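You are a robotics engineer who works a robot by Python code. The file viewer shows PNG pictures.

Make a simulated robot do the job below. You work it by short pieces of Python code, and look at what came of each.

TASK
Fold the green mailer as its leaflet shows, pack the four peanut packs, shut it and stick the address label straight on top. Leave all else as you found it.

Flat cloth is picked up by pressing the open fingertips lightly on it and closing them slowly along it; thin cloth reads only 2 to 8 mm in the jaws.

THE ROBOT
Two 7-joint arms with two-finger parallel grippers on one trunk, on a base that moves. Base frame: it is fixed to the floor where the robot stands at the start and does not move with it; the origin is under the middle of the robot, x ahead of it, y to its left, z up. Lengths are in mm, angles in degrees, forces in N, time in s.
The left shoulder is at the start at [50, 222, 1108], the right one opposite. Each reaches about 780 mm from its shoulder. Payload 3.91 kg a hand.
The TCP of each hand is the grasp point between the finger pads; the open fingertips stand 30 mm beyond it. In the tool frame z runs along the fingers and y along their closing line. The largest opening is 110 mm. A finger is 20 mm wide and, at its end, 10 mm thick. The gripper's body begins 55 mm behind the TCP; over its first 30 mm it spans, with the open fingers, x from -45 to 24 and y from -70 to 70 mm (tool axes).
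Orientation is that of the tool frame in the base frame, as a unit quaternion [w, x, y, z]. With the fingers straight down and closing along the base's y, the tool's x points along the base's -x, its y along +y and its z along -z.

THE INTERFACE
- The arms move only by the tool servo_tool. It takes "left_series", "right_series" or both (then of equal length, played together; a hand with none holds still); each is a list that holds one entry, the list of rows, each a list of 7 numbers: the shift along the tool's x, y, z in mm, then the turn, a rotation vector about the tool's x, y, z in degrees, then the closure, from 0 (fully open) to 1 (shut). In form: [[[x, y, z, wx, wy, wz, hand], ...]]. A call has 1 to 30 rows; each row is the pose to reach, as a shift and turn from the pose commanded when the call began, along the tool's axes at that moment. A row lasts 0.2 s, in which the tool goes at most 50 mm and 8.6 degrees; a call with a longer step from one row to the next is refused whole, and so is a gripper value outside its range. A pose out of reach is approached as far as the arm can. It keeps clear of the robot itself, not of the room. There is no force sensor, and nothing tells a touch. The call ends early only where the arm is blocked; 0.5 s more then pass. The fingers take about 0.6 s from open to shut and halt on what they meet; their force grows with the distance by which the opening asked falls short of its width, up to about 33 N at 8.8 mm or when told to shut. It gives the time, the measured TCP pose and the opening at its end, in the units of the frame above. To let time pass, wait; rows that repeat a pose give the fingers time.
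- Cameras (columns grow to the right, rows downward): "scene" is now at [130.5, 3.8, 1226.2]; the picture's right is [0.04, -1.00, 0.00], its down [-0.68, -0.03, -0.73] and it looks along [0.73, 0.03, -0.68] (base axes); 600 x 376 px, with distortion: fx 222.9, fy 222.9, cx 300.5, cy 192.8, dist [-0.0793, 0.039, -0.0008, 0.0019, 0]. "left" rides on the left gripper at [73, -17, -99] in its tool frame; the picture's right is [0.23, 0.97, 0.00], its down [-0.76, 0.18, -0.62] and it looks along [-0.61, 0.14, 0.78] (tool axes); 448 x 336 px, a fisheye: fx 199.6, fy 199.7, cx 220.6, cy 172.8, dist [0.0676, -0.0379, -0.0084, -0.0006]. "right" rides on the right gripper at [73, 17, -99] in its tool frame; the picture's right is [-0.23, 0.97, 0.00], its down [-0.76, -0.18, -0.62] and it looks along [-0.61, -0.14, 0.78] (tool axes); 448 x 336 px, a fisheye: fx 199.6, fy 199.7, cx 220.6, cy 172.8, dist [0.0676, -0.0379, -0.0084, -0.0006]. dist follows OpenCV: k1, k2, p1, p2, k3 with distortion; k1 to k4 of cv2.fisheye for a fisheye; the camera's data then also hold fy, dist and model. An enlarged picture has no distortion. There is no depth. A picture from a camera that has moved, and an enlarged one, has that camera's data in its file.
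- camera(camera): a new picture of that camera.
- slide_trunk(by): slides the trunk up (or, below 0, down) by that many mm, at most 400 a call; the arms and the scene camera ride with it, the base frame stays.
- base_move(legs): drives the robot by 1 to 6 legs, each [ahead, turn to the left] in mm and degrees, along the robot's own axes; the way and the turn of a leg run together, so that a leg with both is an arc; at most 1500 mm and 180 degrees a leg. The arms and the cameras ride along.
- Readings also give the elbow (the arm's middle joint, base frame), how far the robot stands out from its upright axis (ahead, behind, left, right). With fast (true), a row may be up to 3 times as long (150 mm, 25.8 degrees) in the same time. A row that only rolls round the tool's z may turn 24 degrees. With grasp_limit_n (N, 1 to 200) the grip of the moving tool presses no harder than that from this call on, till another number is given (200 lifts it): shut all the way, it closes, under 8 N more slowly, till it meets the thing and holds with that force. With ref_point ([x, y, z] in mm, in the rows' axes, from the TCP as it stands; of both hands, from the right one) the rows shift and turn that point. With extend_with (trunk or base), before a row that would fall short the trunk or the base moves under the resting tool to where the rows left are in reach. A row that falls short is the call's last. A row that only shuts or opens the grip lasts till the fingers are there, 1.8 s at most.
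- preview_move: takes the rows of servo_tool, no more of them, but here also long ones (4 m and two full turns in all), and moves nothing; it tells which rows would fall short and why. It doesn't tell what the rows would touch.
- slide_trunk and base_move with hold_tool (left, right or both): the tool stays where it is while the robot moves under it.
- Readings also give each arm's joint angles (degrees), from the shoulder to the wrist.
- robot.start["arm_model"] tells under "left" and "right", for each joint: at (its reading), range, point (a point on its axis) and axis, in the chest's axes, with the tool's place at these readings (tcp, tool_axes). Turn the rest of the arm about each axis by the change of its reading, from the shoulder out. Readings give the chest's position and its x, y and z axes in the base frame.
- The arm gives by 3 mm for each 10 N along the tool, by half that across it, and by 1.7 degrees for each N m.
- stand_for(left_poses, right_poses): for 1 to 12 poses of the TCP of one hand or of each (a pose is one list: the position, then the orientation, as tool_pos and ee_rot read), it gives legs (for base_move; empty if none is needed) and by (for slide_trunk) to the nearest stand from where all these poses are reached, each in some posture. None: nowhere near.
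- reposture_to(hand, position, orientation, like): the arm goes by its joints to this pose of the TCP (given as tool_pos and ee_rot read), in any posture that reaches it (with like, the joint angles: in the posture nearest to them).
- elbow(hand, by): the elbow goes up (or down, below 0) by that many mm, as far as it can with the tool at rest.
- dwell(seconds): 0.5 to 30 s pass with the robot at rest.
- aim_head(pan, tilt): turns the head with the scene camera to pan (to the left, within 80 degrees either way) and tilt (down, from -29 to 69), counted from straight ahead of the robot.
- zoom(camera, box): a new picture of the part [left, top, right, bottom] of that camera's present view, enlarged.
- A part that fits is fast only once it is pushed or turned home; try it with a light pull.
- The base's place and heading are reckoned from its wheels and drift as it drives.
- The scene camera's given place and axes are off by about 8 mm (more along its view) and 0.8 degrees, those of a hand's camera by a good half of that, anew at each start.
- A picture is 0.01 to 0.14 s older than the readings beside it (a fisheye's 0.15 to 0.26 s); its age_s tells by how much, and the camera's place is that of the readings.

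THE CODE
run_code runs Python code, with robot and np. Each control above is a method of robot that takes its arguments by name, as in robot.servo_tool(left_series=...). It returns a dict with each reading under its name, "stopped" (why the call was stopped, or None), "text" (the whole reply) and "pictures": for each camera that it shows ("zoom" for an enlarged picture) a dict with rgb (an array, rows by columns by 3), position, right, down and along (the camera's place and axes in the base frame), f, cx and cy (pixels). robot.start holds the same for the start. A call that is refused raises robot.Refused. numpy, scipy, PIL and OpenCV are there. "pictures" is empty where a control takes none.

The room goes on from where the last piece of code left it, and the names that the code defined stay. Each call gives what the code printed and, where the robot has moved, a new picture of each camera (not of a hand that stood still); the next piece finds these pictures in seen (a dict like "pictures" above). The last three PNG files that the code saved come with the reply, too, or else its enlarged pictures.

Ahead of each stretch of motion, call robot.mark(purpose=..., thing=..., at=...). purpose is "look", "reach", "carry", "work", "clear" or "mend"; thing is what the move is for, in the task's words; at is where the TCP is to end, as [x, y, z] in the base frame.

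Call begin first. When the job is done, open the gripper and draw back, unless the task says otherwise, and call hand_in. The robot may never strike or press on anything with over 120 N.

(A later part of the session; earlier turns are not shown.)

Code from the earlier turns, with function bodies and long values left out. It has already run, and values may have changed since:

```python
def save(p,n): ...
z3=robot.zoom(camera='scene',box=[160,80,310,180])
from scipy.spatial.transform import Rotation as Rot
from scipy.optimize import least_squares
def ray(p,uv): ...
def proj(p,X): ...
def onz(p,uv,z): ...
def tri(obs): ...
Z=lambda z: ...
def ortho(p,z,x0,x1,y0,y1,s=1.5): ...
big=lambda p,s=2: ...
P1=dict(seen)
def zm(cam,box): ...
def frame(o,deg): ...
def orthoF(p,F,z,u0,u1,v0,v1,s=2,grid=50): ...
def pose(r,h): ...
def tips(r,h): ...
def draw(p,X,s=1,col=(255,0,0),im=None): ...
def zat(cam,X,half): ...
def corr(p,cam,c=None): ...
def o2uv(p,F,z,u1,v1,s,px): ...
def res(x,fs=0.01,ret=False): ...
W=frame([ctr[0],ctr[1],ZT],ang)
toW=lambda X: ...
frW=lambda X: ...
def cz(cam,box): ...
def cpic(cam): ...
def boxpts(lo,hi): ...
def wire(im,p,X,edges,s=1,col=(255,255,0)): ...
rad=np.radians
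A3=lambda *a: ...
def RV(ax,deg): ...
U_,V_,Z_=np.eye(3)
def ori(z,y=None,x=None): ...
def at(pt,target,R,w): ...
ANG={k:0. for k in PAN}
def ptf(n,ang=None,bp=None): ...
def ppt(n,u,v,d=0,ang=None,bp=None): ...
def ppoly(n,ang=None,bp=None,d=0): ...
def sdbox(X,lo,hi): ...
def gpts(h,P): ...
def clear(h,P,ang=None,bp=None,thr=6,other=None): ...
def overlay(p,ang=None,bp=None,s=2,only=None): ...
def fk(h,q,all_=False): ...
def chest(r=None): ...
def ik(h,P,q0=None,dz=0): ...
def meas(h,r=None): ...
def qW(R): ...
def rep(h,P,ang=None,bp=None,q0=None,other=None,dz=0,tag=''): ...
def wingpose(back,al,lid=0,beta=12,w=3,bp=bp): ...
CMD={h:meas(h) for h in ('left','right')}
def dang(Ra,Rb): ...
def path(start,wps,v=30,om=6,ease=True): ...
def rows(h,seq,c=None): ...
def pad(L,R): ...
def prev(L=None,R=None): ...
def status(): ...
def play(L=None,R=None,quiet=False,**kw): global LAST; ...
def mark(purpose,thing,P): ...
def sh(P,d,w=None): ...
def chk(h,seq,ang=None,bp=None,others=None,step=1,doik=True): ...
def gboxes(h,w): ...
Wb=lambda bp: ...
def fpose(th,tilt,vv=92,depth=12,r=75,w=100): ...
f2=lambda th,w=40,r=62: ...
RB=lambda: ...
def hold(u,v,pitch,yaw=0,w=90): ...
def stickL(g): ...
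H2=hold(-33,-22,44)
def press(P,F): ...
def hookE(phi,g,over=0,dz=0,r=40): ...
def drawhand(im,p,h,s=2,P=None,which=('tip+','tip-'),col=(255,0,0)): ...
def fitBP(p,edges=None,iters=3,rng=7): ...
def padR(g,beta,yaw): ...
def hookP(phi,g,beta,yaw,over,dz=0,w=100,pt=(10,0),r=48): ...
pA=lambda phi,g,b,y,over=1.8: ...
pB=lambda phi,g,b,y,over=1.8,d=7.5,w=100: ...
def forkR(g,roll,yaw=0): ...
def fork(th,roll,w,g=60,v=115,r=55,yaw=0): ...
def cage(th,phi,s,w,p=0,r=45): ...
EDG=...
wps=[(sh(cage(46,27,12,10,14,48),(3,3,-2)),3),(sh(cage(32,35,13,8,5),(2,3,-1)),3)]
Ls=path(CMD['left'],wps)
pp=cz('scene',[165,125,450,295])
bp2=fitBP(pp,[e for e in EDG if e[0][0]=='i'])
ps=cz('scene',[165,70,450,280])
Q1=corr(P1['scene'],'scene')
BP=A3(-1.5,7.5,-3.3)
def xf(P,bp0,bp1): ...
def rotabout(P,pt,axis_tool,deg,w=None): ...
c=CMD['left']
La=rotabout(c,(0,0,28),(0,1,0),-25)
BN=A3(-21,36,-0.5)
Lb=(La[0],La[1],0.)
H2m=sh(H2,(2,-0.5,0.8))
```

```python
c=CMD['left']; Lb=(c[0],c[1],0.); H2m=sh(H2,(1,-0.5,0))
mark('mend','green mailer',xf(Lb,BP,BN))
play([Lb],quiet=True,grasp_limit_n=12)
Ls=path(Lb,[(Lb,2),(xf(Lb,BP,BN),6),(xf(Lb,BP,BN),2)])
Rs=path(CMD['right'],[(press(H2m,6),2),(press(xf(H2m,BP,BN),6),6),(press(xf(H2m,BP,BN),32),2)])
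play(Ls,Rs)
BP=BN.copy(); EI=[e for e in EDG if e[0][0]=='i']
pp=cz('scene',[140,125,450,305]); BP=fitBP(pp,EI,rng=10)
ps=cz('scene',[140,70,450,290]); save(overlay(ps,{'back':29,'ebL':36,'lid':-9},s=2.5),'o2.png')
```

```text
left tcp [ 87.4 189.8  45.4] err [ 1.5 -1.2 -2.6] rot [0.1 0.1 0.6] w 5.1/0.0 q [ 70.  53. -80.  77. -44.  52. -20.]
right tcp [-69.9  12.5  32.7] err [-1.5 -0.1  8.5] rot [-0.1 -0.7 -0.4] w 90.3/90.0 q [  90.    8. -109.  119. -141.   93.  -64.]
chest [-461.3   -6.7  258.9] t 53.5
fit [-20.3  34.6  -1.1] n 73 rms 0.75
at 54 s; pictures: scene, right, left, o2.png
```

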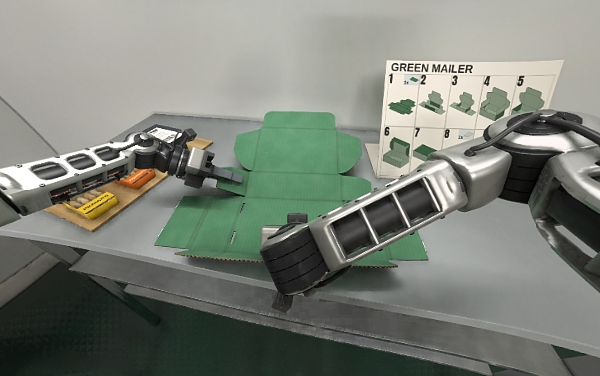

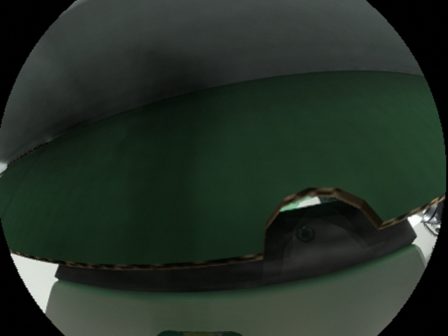

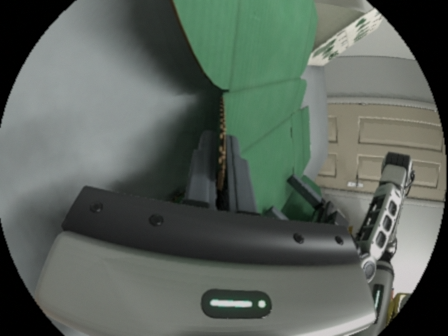

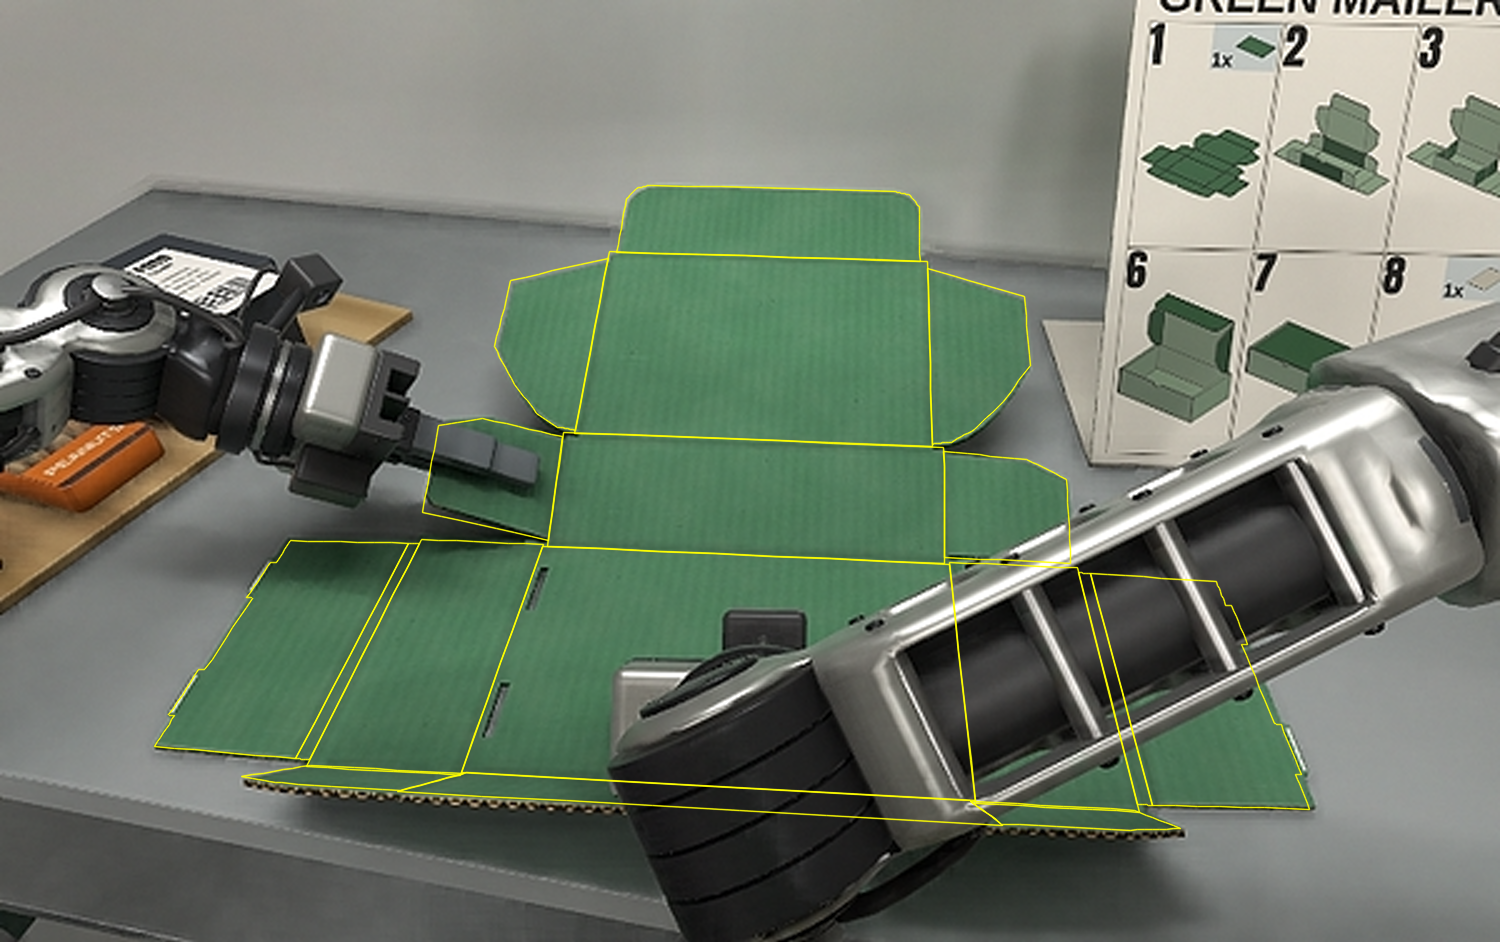

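```python
def relear(P,th,phi):
    R,t=ptf('ebL',{'back':th,'ebL':phi}); tip=R.T@(P[0]+P[1]@A3(0,0,30)-t); M=R.T@P[1]
    return 'r %.1f s %.1f d %.1f'%(tip[0]-78.6,tip[1]-119.5,tip[2]), 'y in ear',np.round(M[:,1],2).tolist(),'p %.1f'%np.degrees(np.arctan2(-M[0,2],-M[1,2]))
for th,phi in ((29,36),(29,40),(32,35),(26,38)): print(th,phi,relear(meas('left'),th,phi))
zl=cz('left',[160,60,290,220]); save(drawhand(overlay(zl,{'back':29,'ebL':38,'lid':-9}),zl,'left'),'o1.png')
ps=cz('scene',[160,150,280,262]); save(drawhand(overlay(ps,{'back':29,'ebL':38,'lid':-9}),ps,'left'),'o2.png'); save(big(ps),'o3.png')
```

```text
29 36 ('r 43.0 s 15.6 d -1.3', 'y in ear', [-0.03, 0.0, 1.0], 'p 2.3')
29 40 ('r 43.0 s 15.5 d -2.4', 'y in ear', [-0.03, 0.07, 1.0], 'p 2.3')
32 35 ('r 43.3 s 14.3 d -2.9', 'y in ear', [0.01, -0.02, 1.0], 'p 4.1')
26 38 ('r 42.5 s 16.9 d -0.1', 'y in ear', [-0.07, 0.04, 1.0], 'p 0.5')
at 54 s; pictures: o1.png, o2.png, o3.png
```

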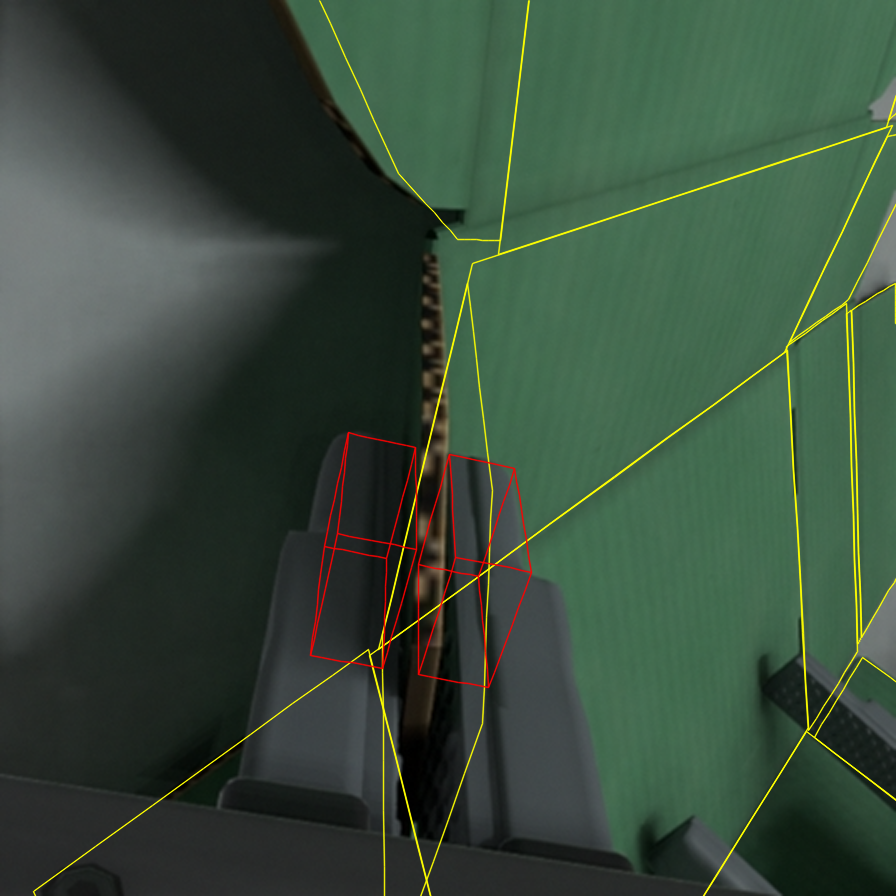

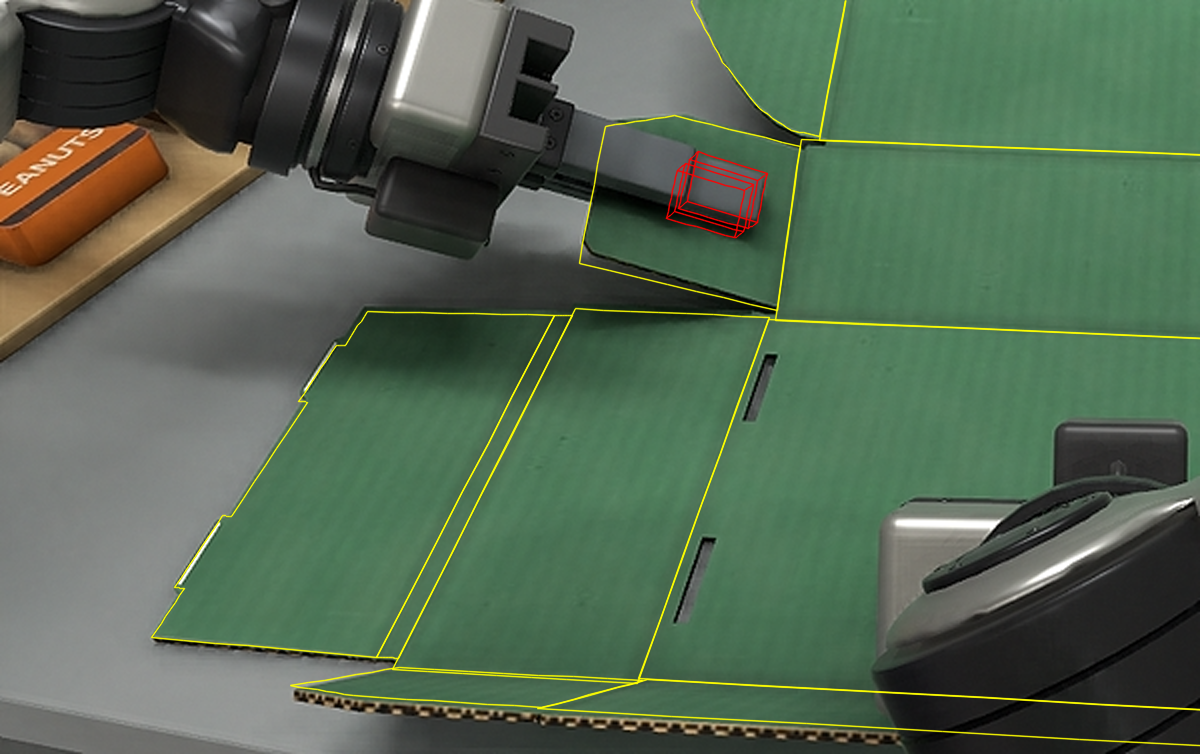

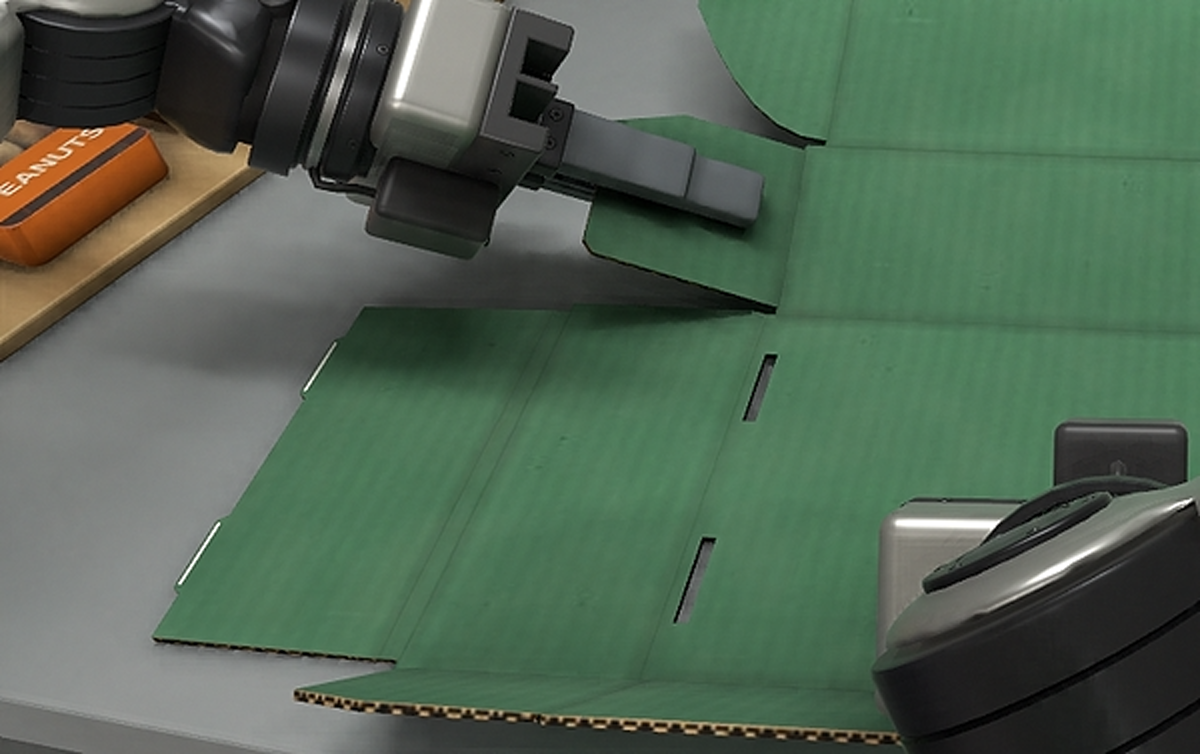

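```python
def pin(th,phi,s=19,p=35,r=46,w=0.,d=0):
    a={'back':th,'ebL':phi}; R,t=ptf('ebL',a)
    Rt=R@ori(A3(-np.sin(rad(p)),-np.cos(rad(p)),0),y=Z_)
    return at((0,0,30),R@A3(78.6+r,119.5+s,d)+t,Rt,w)
q=None
for th,phi in ((30,45),(33,50),(45,42),(60,32),(75,20),(90,8),(110,0),(130,-6),(142,-10),(150,-12)):
    P=pin(th,phi,w=3); q,e=ik('left',P,q); print(th,phi,np.round(q),round(e,1),'wrist',P[0]-190*P[1][:,2],{k:v for k,v in clear('left',P,{'back':th,'ebL':phi},thr=10,other=meas('right')).items() if 'ebL' not in k})
```

```text
30 45 [ 86.  29. -92.  43. -52.  90. -14.] 0.0 wrist [141.8 292.  209.6] {}
33 50 [ 88.  34. -94.  54. -56.  83.  -7.] 0.0 wrist [124.1 279.5 223.3] {}
45 42 [ 85.  43. -90.  67. -56.  73. -15.] 0.0 wrist [ 90.7 300.1 217.5] {}
60 32 [ 80.  51. -85.  77. -55.  65. -31.] 0.0 wrist [ 58.3 321.6 203.4] {'cam/wL': 7.3}
75 20 [ 74.  54. -79.  80. -51.  62. -53.] 0.0 wrist [ 42.7 340.1 185.5] {'cam/wL': 2.1}
90 8 [ 69.  55. -75.  80. -49.  63. -75.] 0.0 wrist [ 36.4 350.3 173.7] {'cam/wL': -0.5}
110 0 [ 63.  60. -71.  88. -50.  55. -95.] 0.0 wrist [  5.3 352.9 163.3] {'cam/wL': -0.8}
130 -6 [  56.   65.  -67.   97.  -51.   45. -115.] 0.0 wrist [-30.5 352.4 146.8] {'cam/wL': 3.6}
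142 -10 [  51.   68.  -64.  101.  -51.   38. -128.] 0.0 wrist [-50.2 350.9 134.8] {'body/iL': 5.3, 'cam/wL': 7.6, 'body/table': 7.8}
150 -12 [  46.   69.  -62.  103.  -50.   34. -138.] 0.0 wrist [-64.3 349.8 123.5] {'body/iL': 0.5, 'cam/wL': 9.6, 'body/table': 1.9}
at 54 s; pictures: none, as the robot has not moved
```

```python
BP=A3(-21.5,34.8,-0.8)
c=CMD['left']
Ls=path(c,[((c[0],c[1],8.),1.5),(pin(32,48,s=21,w=8),6)])
Ls+=[pin(32,48,s=21)]
mark('work','green mailer: back wall',pin(60,32))
play(Ls,grasp_limit_n=200)
zl0=cz('left',[160,60,290,220])
Ls=path(CMD['left'],[(pin(45,42,s=21),2.5),(pin(60,33,s=21),2.5)])
play(Ls)
a={'back':60,'ebL':33,'lid':-3}
zl=cz('left',[160,60,290,220]); save(np.hstack([overlay(zl0,{'back':32,'ebL':48},s=1.5),overlay(zl,a,s=1.5)]),'o1.png')
ps=cz('scene',[140,20,450,290]); save(overlay(ps,a,s=2.5),'o2.png')
```

```text
left tcp [ 95.8 185.   62.5] err [ 0.9  1.8 -1.2] rot [ 0.3 -0.2  0.2] w 8.9/0.0 q [ 87.  34. -92.  53. -55.  85.  -8.]
right tcp [-68.4  11.8  31.5] err [ 0.  -0.8  7.3] rot [-0.  -0.8 -0.6] w 90.4/90.0 q [  90.    8. -109.  119. -141.   93.  -63.]
chest [-461.2   -6.5  258.8] t 60.7
left tcp [ 73.9 193.8  68.6] err [ 4.5  2.6 -0. ] rot [-0.5 -0.3  2.4] w 7.6/0.0 q [ 81.  53. -87.  80. -55.  61. -28.]
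right tcp [-68.3  11.7  32.5] err [ 0.2 -0.9  8.3] rot [-0.1 -1.  -0.9] w 90.4/90.0 q [  90.    8. -108.  119. -140.   94.  -63.]
chest [-460.3   -5.9  257.3] t 62.4
at 62 s; pictures: scene, left, o1.png, o2.png
```

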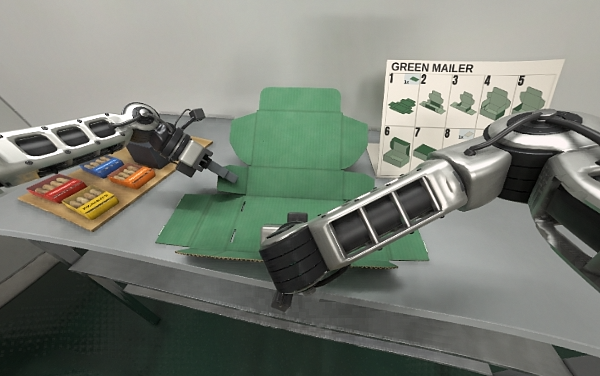

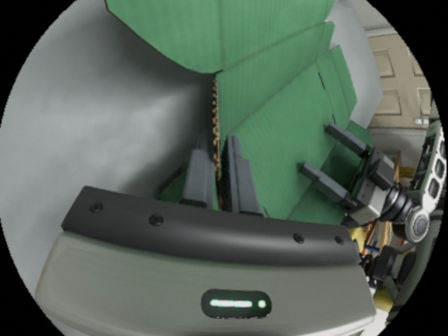

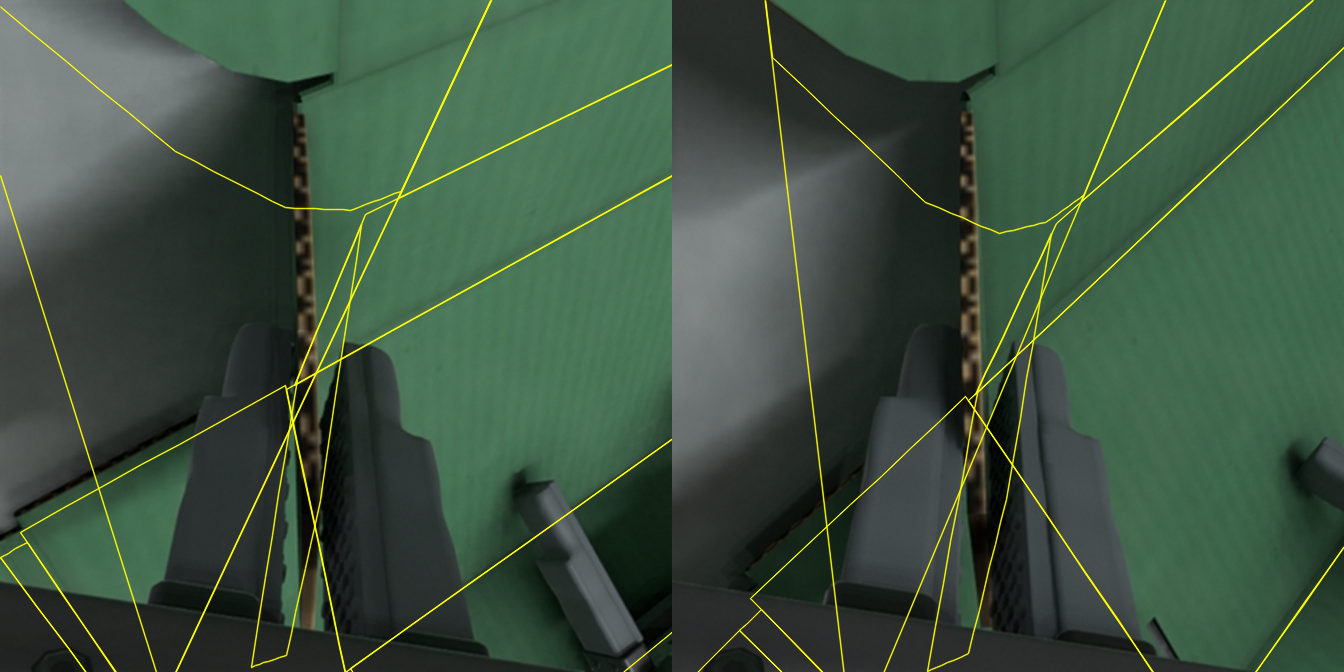

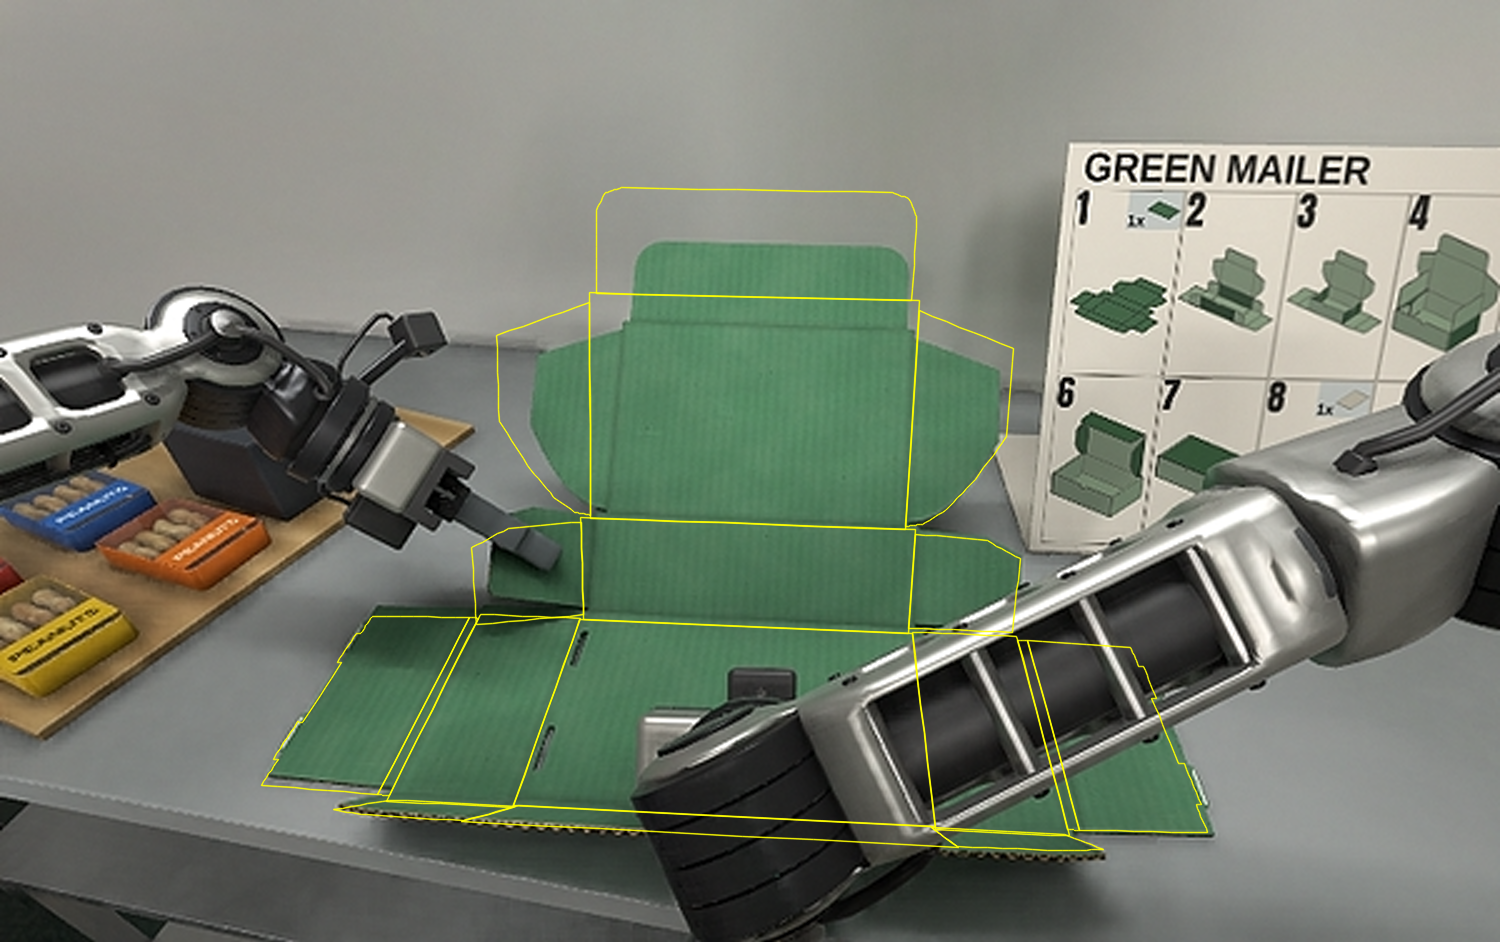

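```python
pa=cz('scene',[150,150,300,265]); pb=cz('scene',[220,80,390,205]); pc=cz('left',[100,0,400,260])
save(big(pa),'o1.png'); save(big(pb),'o2.png'); save(big(pc),'o3.png')
```

```text
at 62 s; pictures: o1.png, o2.png, o3.png
```

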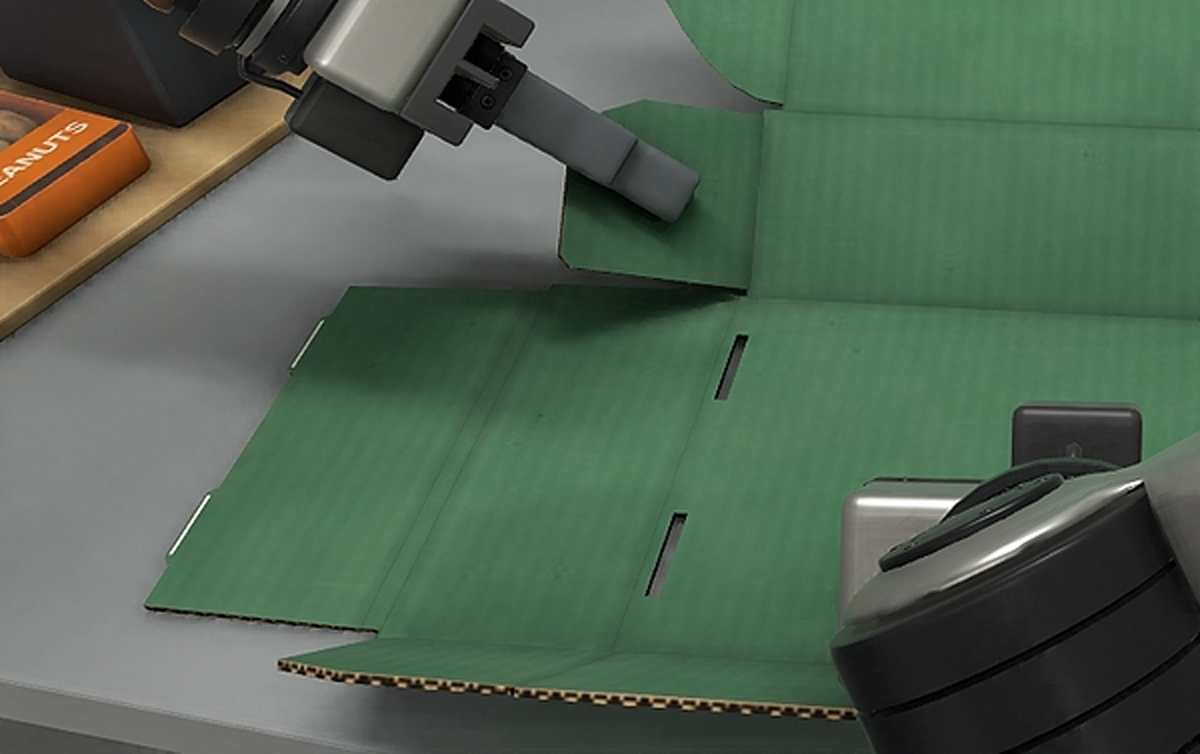

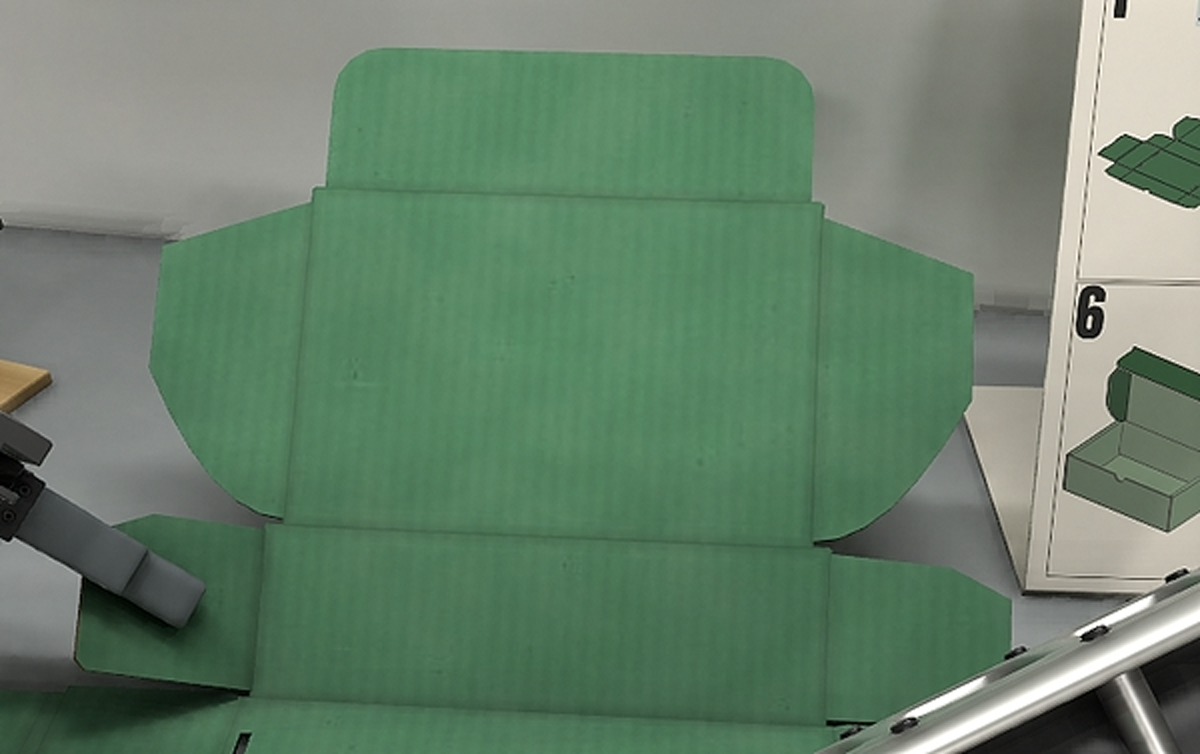

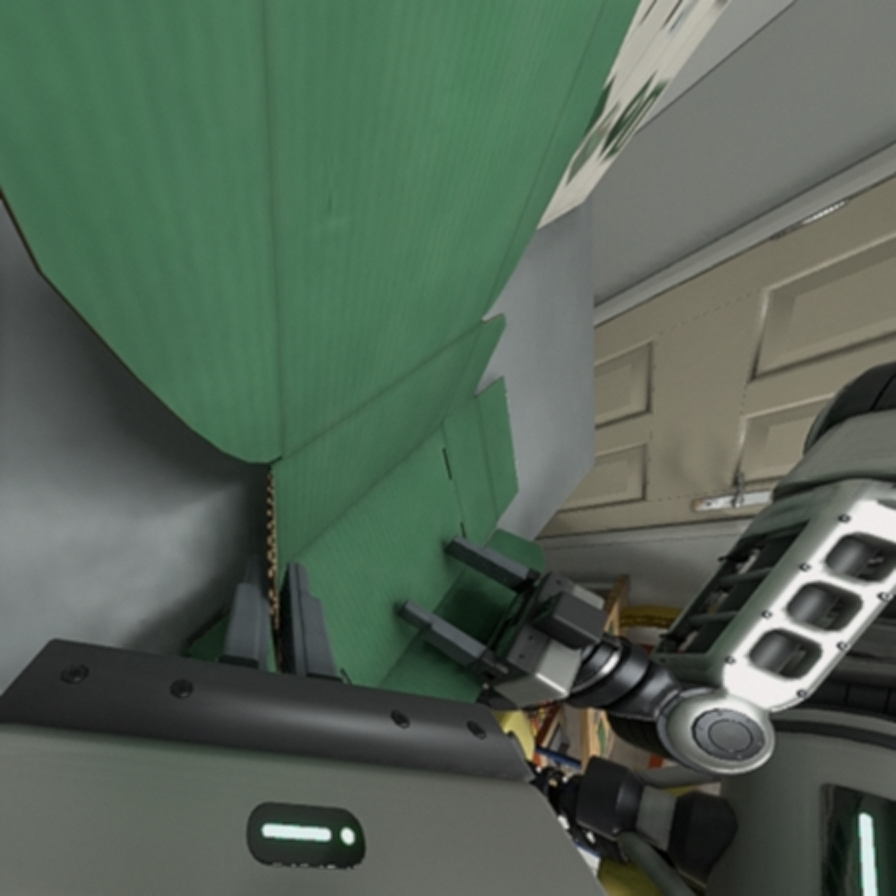

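```python
def fitstate(obs,keys,free6=True,s=2,init=None,pw=1.0):
    init={**ANG,**(init or {})}
    def X(x,n,u,v,d):
        a={**init,**dict(zip(keys,x[6:]))}; p=ppt(n,u,v,d,a,A3(0,0,0))
        return Rot.from_euler('xyz',[x[4],x[5],x[2]],degrees=True).as_matrix()@p+A3(x[0],x[1],x[3])
    def f(x):
        o=[]
        for p,px,n,u,v,d in obs:
            Xw=frW(X(x,n,u,v,d)); uv=(np.array(px)+.5)/s-.5
            o+=list((proj(p,Xw)[0]-uv)/p['f']*np.linalg.norm(Xw-p['position']))
        o+=list(x[3:6]*(0.02 if free6 else 50))+list((x[:3]-BP)*0.02)+[(a-init[k])*0.01 for k,a in zip(keys,x[6:])]
        return np.array(o)
    r=least_squares(f,np.r_[BP,0,0,0,[init[k] for k in keys]])
    print('bp',r.x[:3],'z,roll,pitch',r.x[3:6],{k:round(float(a),1) for k,a in zip(keys,r.x[6:])},'res',np.round(np.linalg.norm(r.fun[:2*len(obs)].reshape(-1,2),axis=1),1))
    return r.x
obs=[(pa,(146,604),'iL',-73.5,276.8,1.5),(pa,(350,287),'iL',73.5,276.8,1.5),(pa,(552,285),'oL',80,197.7,1.5),(pa,(742,335),'base',57.5,116.5,1.5),(pa,(721,399),'base',26,116.5,1.5),(pa,(680,513),'base',-26,116.5,1.5),(pa,(652,595),'base',-57.5,116.5,1.5),
(pa,(764,110),'back',154,119.5,1.5),(pa,(643,100),'ebL',148,170,1.5),(pb,(314,188),'lid',307.3,112.3,1.5),(pb,(824,204),'lid',307.3,-112.3,1.5),(pb,(831,548),'back',154,-119.5,1.5),(pb,(1012,600),'ebR',136,-194,1.5),(pb,(163,246),'wL',278,177.3,1.5),(pb,(973,274),'wR',278,-177.3,1.5),(pb,(828,724),'base',78.6,-119.5,1.5),
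(pc,(273,462),'back',154,119.5,1.5),(pc,(484,321),'back',154,-119.5,1.5),(pc,(505,315),'ebR',136,-194,1.5),(pc,(502,377),'iR',73.5,-276.8,1.5),(pc,(518,494),'iR',-73.5,-276.8,1.5),(pc,(38,268),'wL',220,177.3,1.5),(pa,(279,660),'efL',-136,194,1.5)]
x=fitstate(obs,['back','lid','ebL','front'],init={'back':45,'ebL':35})
```

```text
bp [-17.7  31.8  -1.6] z,roll,pitch [ 1.9  0.  -2.8] {'back': 35.7, 'lid': -0.1, 'ebL': 35.5, 'front': 51.3} res [ 1.1  3.6  3.3  2.1  2.2  1.1  1.7  2.2  2.7  0.9  1.   1.9  2.9  1.6  1.1  2.3  2.9  3.2 12.9  5.   4.1  4.1  1.6]
at 62 s; pictures: none, as the robot has not moved
```

```python
def rotline(P,pt,ax,deg,d=(0,0,0)):
    Q=RV(ax,deg); return (Q@(P[0]-pt)+pt+np.array(d,float),Q@P[1],P[2])
hp=ppt('base',78.6,120,0,None,A3(-19.5,33.5,-1.4))+A3(0,0,0); hax=-(RV(Z_,-1.4)@V_)
c=CMD['left']
wps=[(rotline(c,hp,hax,8,(0,0,-3)),1.5),(rotline(c,hp,hax,20,(0,0,-4)),2),(rotline(c,hp,hax,35,(0,0,-3)),2.5),(rotline(c,hp,hax,48,(0,0,-2)),2.5)]
Ls=path(c,wps); chk('left',Ls,{'back':70,'ebL':35},step=4)
Rs=path(CMD['right'],[(sh(CMD['right'],(0.8,0,-3)),2)])
prev(Ls,Rs)
mark('work','green mailer: back wall',Ls[-1])
play(Ls,Rs)
a={'back':85,'ebL':35,'lid':0}
ps=cz('scene',[120,0,470,290]); save(overlay(ps,a,s=2.5),'o2.png')
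```

```text
0 tcp [ 64.1 191.4  67. ] q [ 80.  55. -86.  84. -57.  58. -30.] err 0.0 {'tip+/ebL': -6.0, 'tip-/ebL': 3.2, 'fin+/ebL': -8.7, 'fin-/ebL': 5.1, 'cam/wL': -0.1}
4 tcp [ 37.7 192.   60.3] q [ 74.  67. -86. 104. -66.  34. -39.] err 0.0 {'tip+/ebL': 4.7, 'tip-/ebL': -4.1, 'fin-/ebL': -5.7}
8 tcp [ 17.4 192.5  49.2] q [ 59.  73. -81. 113. -65.  12. -60.] err 0.0 {'tip-/ebL': 3.8, 'fin-/ebL': 3.7}
PREVIEW every row is in reach
left tcp [ 20.9 197.1  50.1] err [3.5 4.6 0.9] rot [-1.5 -0.2  2.2] w 7.9/0.0 q [ 59.  73. -81. 113. -65.  10. -59.]
right tcp [-69.9  12.7  31.6] err [-2.2  0.  10.4] rot [ 0.  -1.1  0. ] w 90.3/90.0 q [  90.    8. -109.  120. -141.   93.  -64.]
chest [-460.7   -5.6  257.3] t 64.5
at 64 s; pictures: scene, left, o2.png
```

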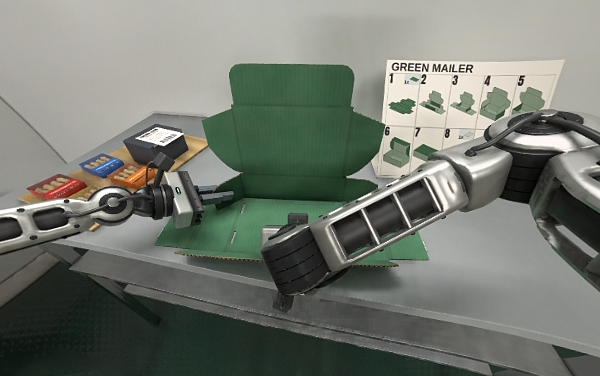

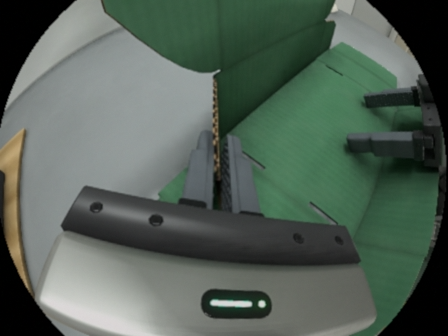

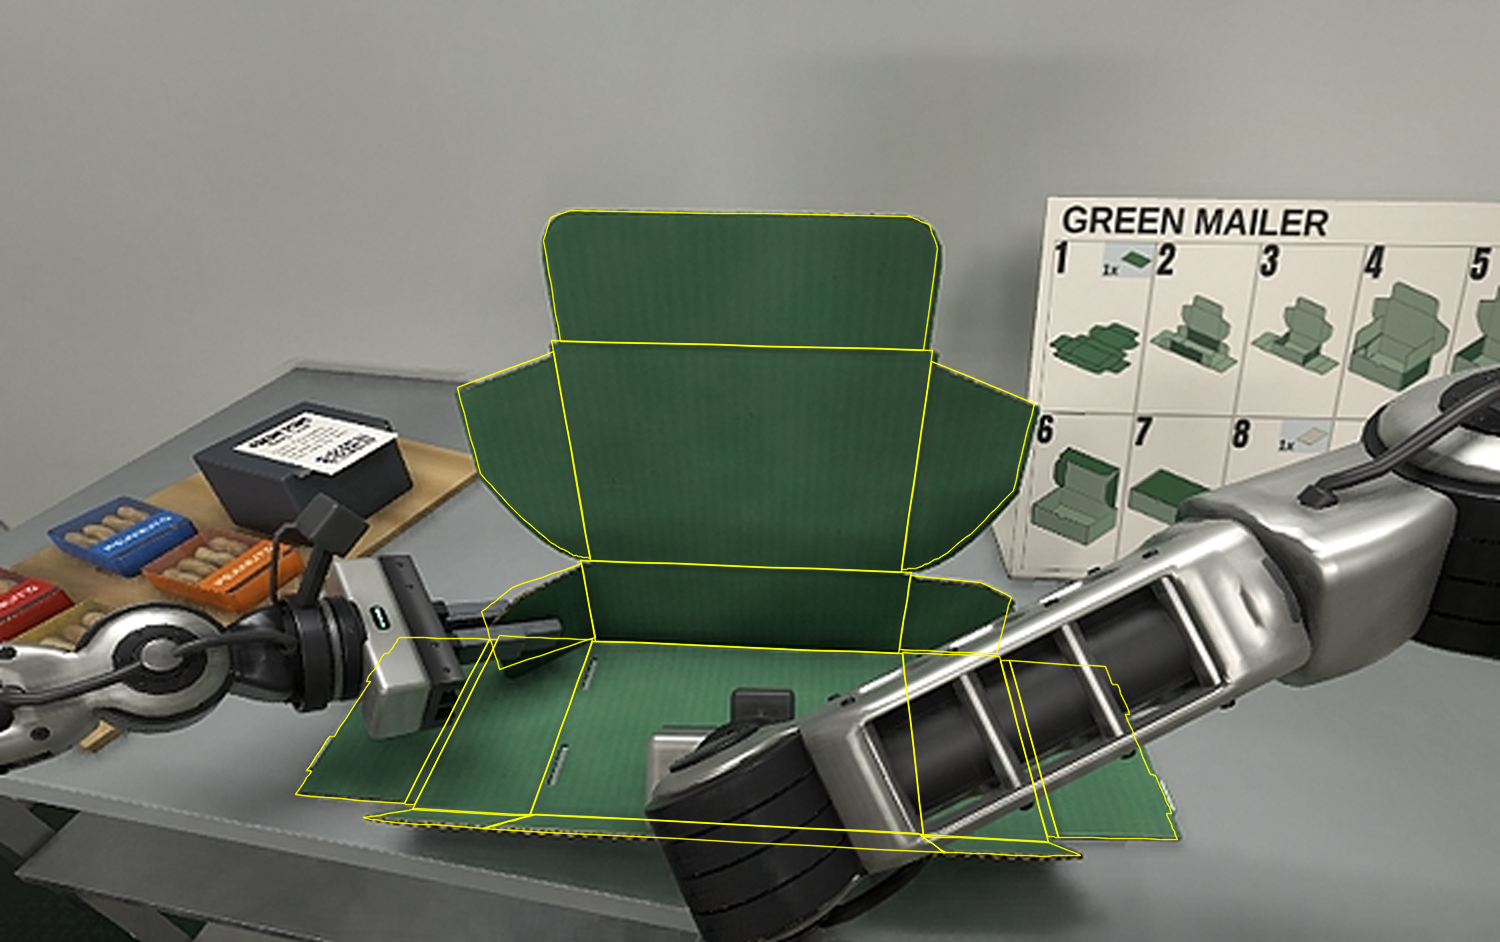

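```python
def gboxes(h,w):
    s=-1 if h=='left' else 1; a=w/2
    yy=lambda p,q:(min(s*p,s*q),max(s*p,s*q))
    c=yy(2,35); b=yy(2,24)
    return [('tip+',(-10,a,3),(10,a+10,30)),('tip-',(-10,-a-10,3),(10,-a,30)),('fin+',(-10,a,-55),(10,a+15,3)),('fin-',(-10,-a-15,-55),(10,-a,3)),
     ('body',(-25,-58,-102),(25,58,-55)),('block',(-45,-17,-100),(-25,17,-55)),('neck',(-38,-38,-145),(38,38,-102)),('wrist',(-45,-45,-235),(45,45,-145)),('cam',(62,c[0],-124),(96,c[1],-92)),('brk',(36,b[0],-132),(70,b[1],-110))]
c=CMD['left']
rw=lambda deg,w:(lambda P:(P[0],P[1],float(w)))(rotline(c,hp,hax,deg,(0,0,2)))
def pin2(th,phi,p,w,s=-8,r=58,lag=0,d=-1.5):
    R,t=ptf('ebL',{'back':th,'ebL':phi})
    Rt=R@ori(A3(-np.sin(rad(p)),-np.cos(rad(p)),0),y=Z_)@RV(Z_,-lag)
    return at((0,-w/2,30),ppt('back',78.6+r,119.5+s,d,{'back':th}),Rt,w)
wps=[(rw(-25,0),3),(rw(-50,12),3),(pin2(20,34,12,36,s=22,r=52,d=2),4)]
Ls=path(c,wps); chk('left',Ls,{'back':27,'ebL':45},step=3); prev(Ls)
mark('clear','green mailer: back wall',Ls[-1])
play(Ls)
BP=fitBP(cz('scene',[140,125,450,305]),EI,rng=10)
a={'back':27,'ebL':45,'lid':-3}
ps=cz('scene',[140,70,450,290]); save(overlay(ps,a,s=2.5),'o2.png')
```

```text
0 tcp [ 21.8 192.4  53.5] q [ 64.  72. -83. 111. -69.  17. -51.] err 0.0 {'tip-/ebL': 3.2, 'fin-/ebL': 3.8}
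3 tcp [ 44.8 191.9  66.6] q [ 75.  64. -84.  99. -64.  43. -35.] err 0.0 {'tip-/ebL': 2.8, 'fin-/ebL': -0.7}
6 tcp [ 68.7 191.3  69.1] q [ 81.  51. -85.  79. -56.  65. -28.] err 0.0 {'tip-/ebL': -5.8, 'fin-/ebL': -8.9}
9 tcp [ 93.1 189.7  59.7] q [ 78.  44. -84.  61. -46.  73. -20.] err 0.0 {}
11 tcp [102.6 188.8  52.7] q [ 77.  41. -84.  54. -42.  75. -15.] err 0.0 {'fin+/ebL': 4.7}
PREVIEW every row is in reach
left tcp [102.1 189.3  53.1] err [-0.5  0.4  0.4] rot [-0.3 -0.1  0.1] w 38.6/36.0 q [ 77.  40. -84.  54. -41.  75. -16.]
right tcp [-67.8  11.2  31.7] err [-0.1 -1.4 10.5] rot [ 0.  -1.4 -1.1] w 90.4/90.0 q [  90.    8. -109.  119. -141.   94.  -63.]
chest [-463.    -6.3  257.4] t 67.4
fit [-19.1  31.6  -1.9] n 73 rms 0.36
at 67 s; pictures: scene, left, o2.png
```

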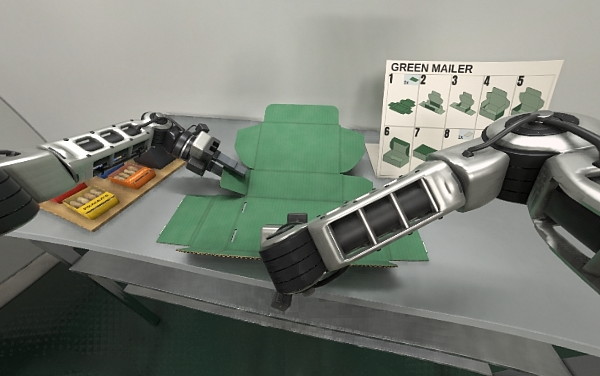

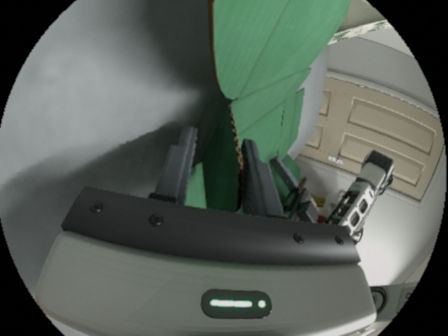

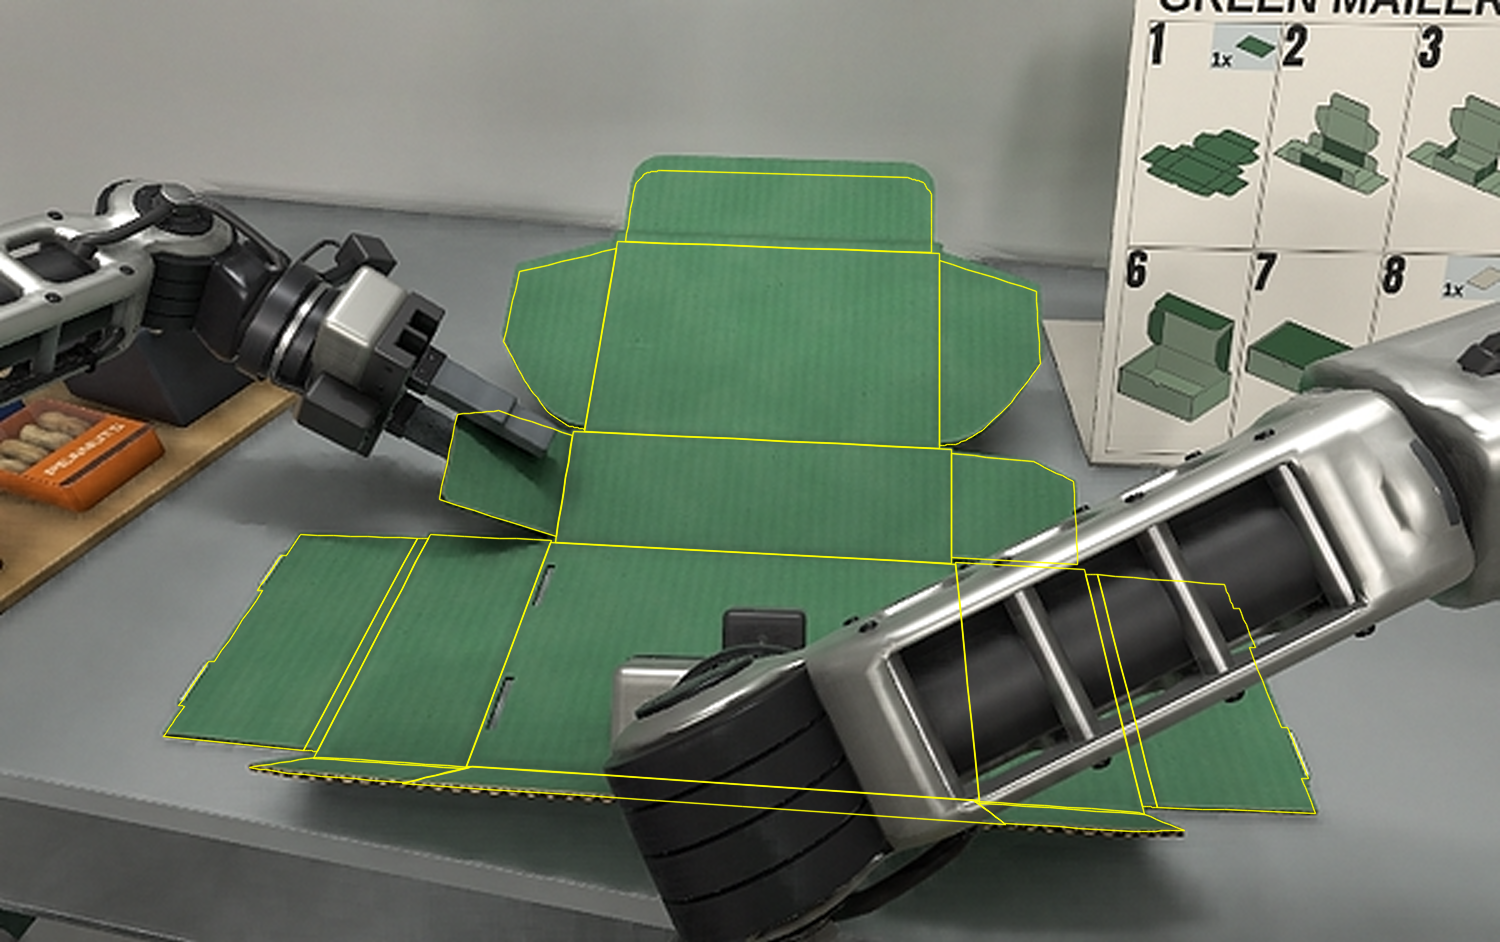

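```python
def rows(h,seq,c=None):
    c=c or CMD[h]; ws=[P[2] for P in seq]; out=[]; cur=c[2]
    for i,w in enumerate(ws):
        # move the fingers in steps of 3.2 mm or more
        j=i
        while j+1<len(ws) and (ws[j+1]-ws[j])*(w-cur)>0 : j+=1
        if abs(w-cur)>=3.2: cur=ws[j] if abs(ws[j]-w)<3.2 else w
        elif i==j and abs(w-cur)>0.5: cur=w
        out.append(cur)
    return [[float(x) for x in np.r_[c[1].T@(P[0]-c[0]),np.degrees(Rot.from_matrix(c[1].T@P[1]).as_rotvec()),np.clip(1-w/110,0,1)]] for P,w in zip(seq,out)]
q=None
SW=[(23,32,12,30,0),(45,26,18,22,3),(65,16,23,15,6),(90,5,25,11,8),(110,0,27,8,8),(130,-3,31,8,8),(146,-5,35,8,8)]
for th,phi,p,w,lag in SW:
    P=pin2(th,phi,p,w,lag=lag); q,e=ik('left',P,q); print(th,phi,np.round(q),round(e,1),'wrist',P[0]-190*P[1][:,2],{k:v for k,v in clear('left',P,{'back':max(th,28),'ebL':phi+3},thr=8,other=meas('right')).items()})
for b in (135,140,146): print(b,clear('right',meas('right'),{'back':b,'lid':1}))
```

```text
23 32 [ 76.  36. -83.  51. -41.  73. -18.] 0.0 wrist [115.3 313.5 157.3] {'tip-/back': -0.6, 'tip-/lid': 7.1, 'tip-/ebL': -0.7, 'fin-/ebL': 0.9, 'body/ebL': 1.7, 'block/ebL': 2.5, 'tip-/wL': 6.0}
45 26 [ 73.  43. -79.  63. -42.  67. -32.] 0.0 wrist [ 87.8 322.9 161.7] {'tip-/back': -3.9, 'tip-/lid': 4.8, 'tip-/ebL': -4.0, 'fin-/ebL': -2.8, 'body/ebL': 5.5, 'block/ebL': 5.5, 'tip-/wL': 5.4}
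65 16 [ 70.  46. -74.  67. -41.  68. -50.] 0.0 wrist [ 74.8 332.6 158.6] {'tip-/back': -3.1, 'tip-/lid': 4.6, 'tip-/ebL': -3.0, 'fin-/ebL': -1.8, 'block/ebL': 7.8, 'tip-/wL': 3.5, 'fin-/wL': 5.0}
90 5 [ 64.  50. -69.  76. -42.  65. -74.] 0.0 wrist [ 48.3 338.9 153.2] {'tip+/back': 6.2, 'tip-/back': -1.9, 'tip+/lid': 7.5, 'tip-/lid': 4.7, 'tip+/ebL': 7.4, 'tip-/ebL': -2.0, 'fin+/ebL': 7.6, 'fin-/ebL': -0.6, 'tip+/wL': 8.0, 'tip-/wL': 3.0, 'fin-/wL': 3.9, 'cam/wL': 5.7}
110 0 [ 58.  56. -65.  86. -45.  57. -91.] 0.0 wrist [ 13.  338.  149.5] {'tip+/back': 3.5, 'tip-/back': -1.2, 'tip+/lid': 5.0, 'tip-/lid': 4.5, 'tip+/ebL': 3.7, 'tip-/ebL': -1.3, 'fin+/ebL': 4.0, 'fin-/ebL': -0.1, 'tip+/wL': 4.1, 'tip-/wL': 3.0, 'fin+/wL': 4.4, 'fin-/wL': 3.6}
130 -3 [  51.   63.  -62.   99.  -50.   43. -106.] 0.0 wrist [-35.5 332.1 137.9] {'tip+/back': 3.1, 'tip-/back': -0.9, 'tip+/lid': 4.6, 'tip-/lid': 4.0, 'tip+/ebL': 3.5, 'tip-/ebL': -0.9, 'fin+/ebL': 3.9, 'fin-/ebL': 0.1, 'tip+/wL': 2.8, 'tip-/wL': 2.6, 'fin+/wL': 2.5, 'fin-/wL': 2.9, 'body/wL': 2.8}
146 -5 [  42.   67.  -59.  107.  -52.   29. -121.] 0.0 wrist [-76.7 324.7 115.7] {'tip+/back': 3.0, 'tip-/back': -0.6, 'tip+/lid': 4.2, 'tip-/lid': 3.4, 'tip+/ebL': 3.3, 'tip-/ebL': -0.7, 'fin+/ebL': 3.9, 'fin-/ebL': 0.6, 'body/oL': 4.4, 'body/sL': 4.5, 'body/iL': 7.4, 'tip+/wL': 2.2, 'tip-/wL': 2.5, 'fin+/wL': 0.9, 'fin-/wL': 2.9, 'body/wL': -2.5, 'body/table': 7.2}
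135 {'tip+/base': 1.2, 'tip-/base': 1.1, 'body/front': 5.5, 'tip+/table': 3.5, 'tip-/table': 3.5}
140 {'tip+/base': 1.2, 'tip-/base': 1.1, 'body/front': 5.5, 'block/lid': 1.2, 'neck/lid': 5.8, 'neck/tuck': 3.3, 'wrist/tuck': -7.9, 'tip+/table': 3.5, 'tip-/table': 3.5}
146 {'tip+/base': 1.2, 'tip-/base': 1.1, 'body/front': 5.5, 'body/lid': -2.4, 'block/lid': -8.9, 'neck/lid': -13.2, 'neck/tuck': -19.4, 'wrist/tuck': -35.6, 'tip+/table': 3.5, 'tip-/table': 3.5}
at 67 s; pictures: none, as the robot has not moved
```

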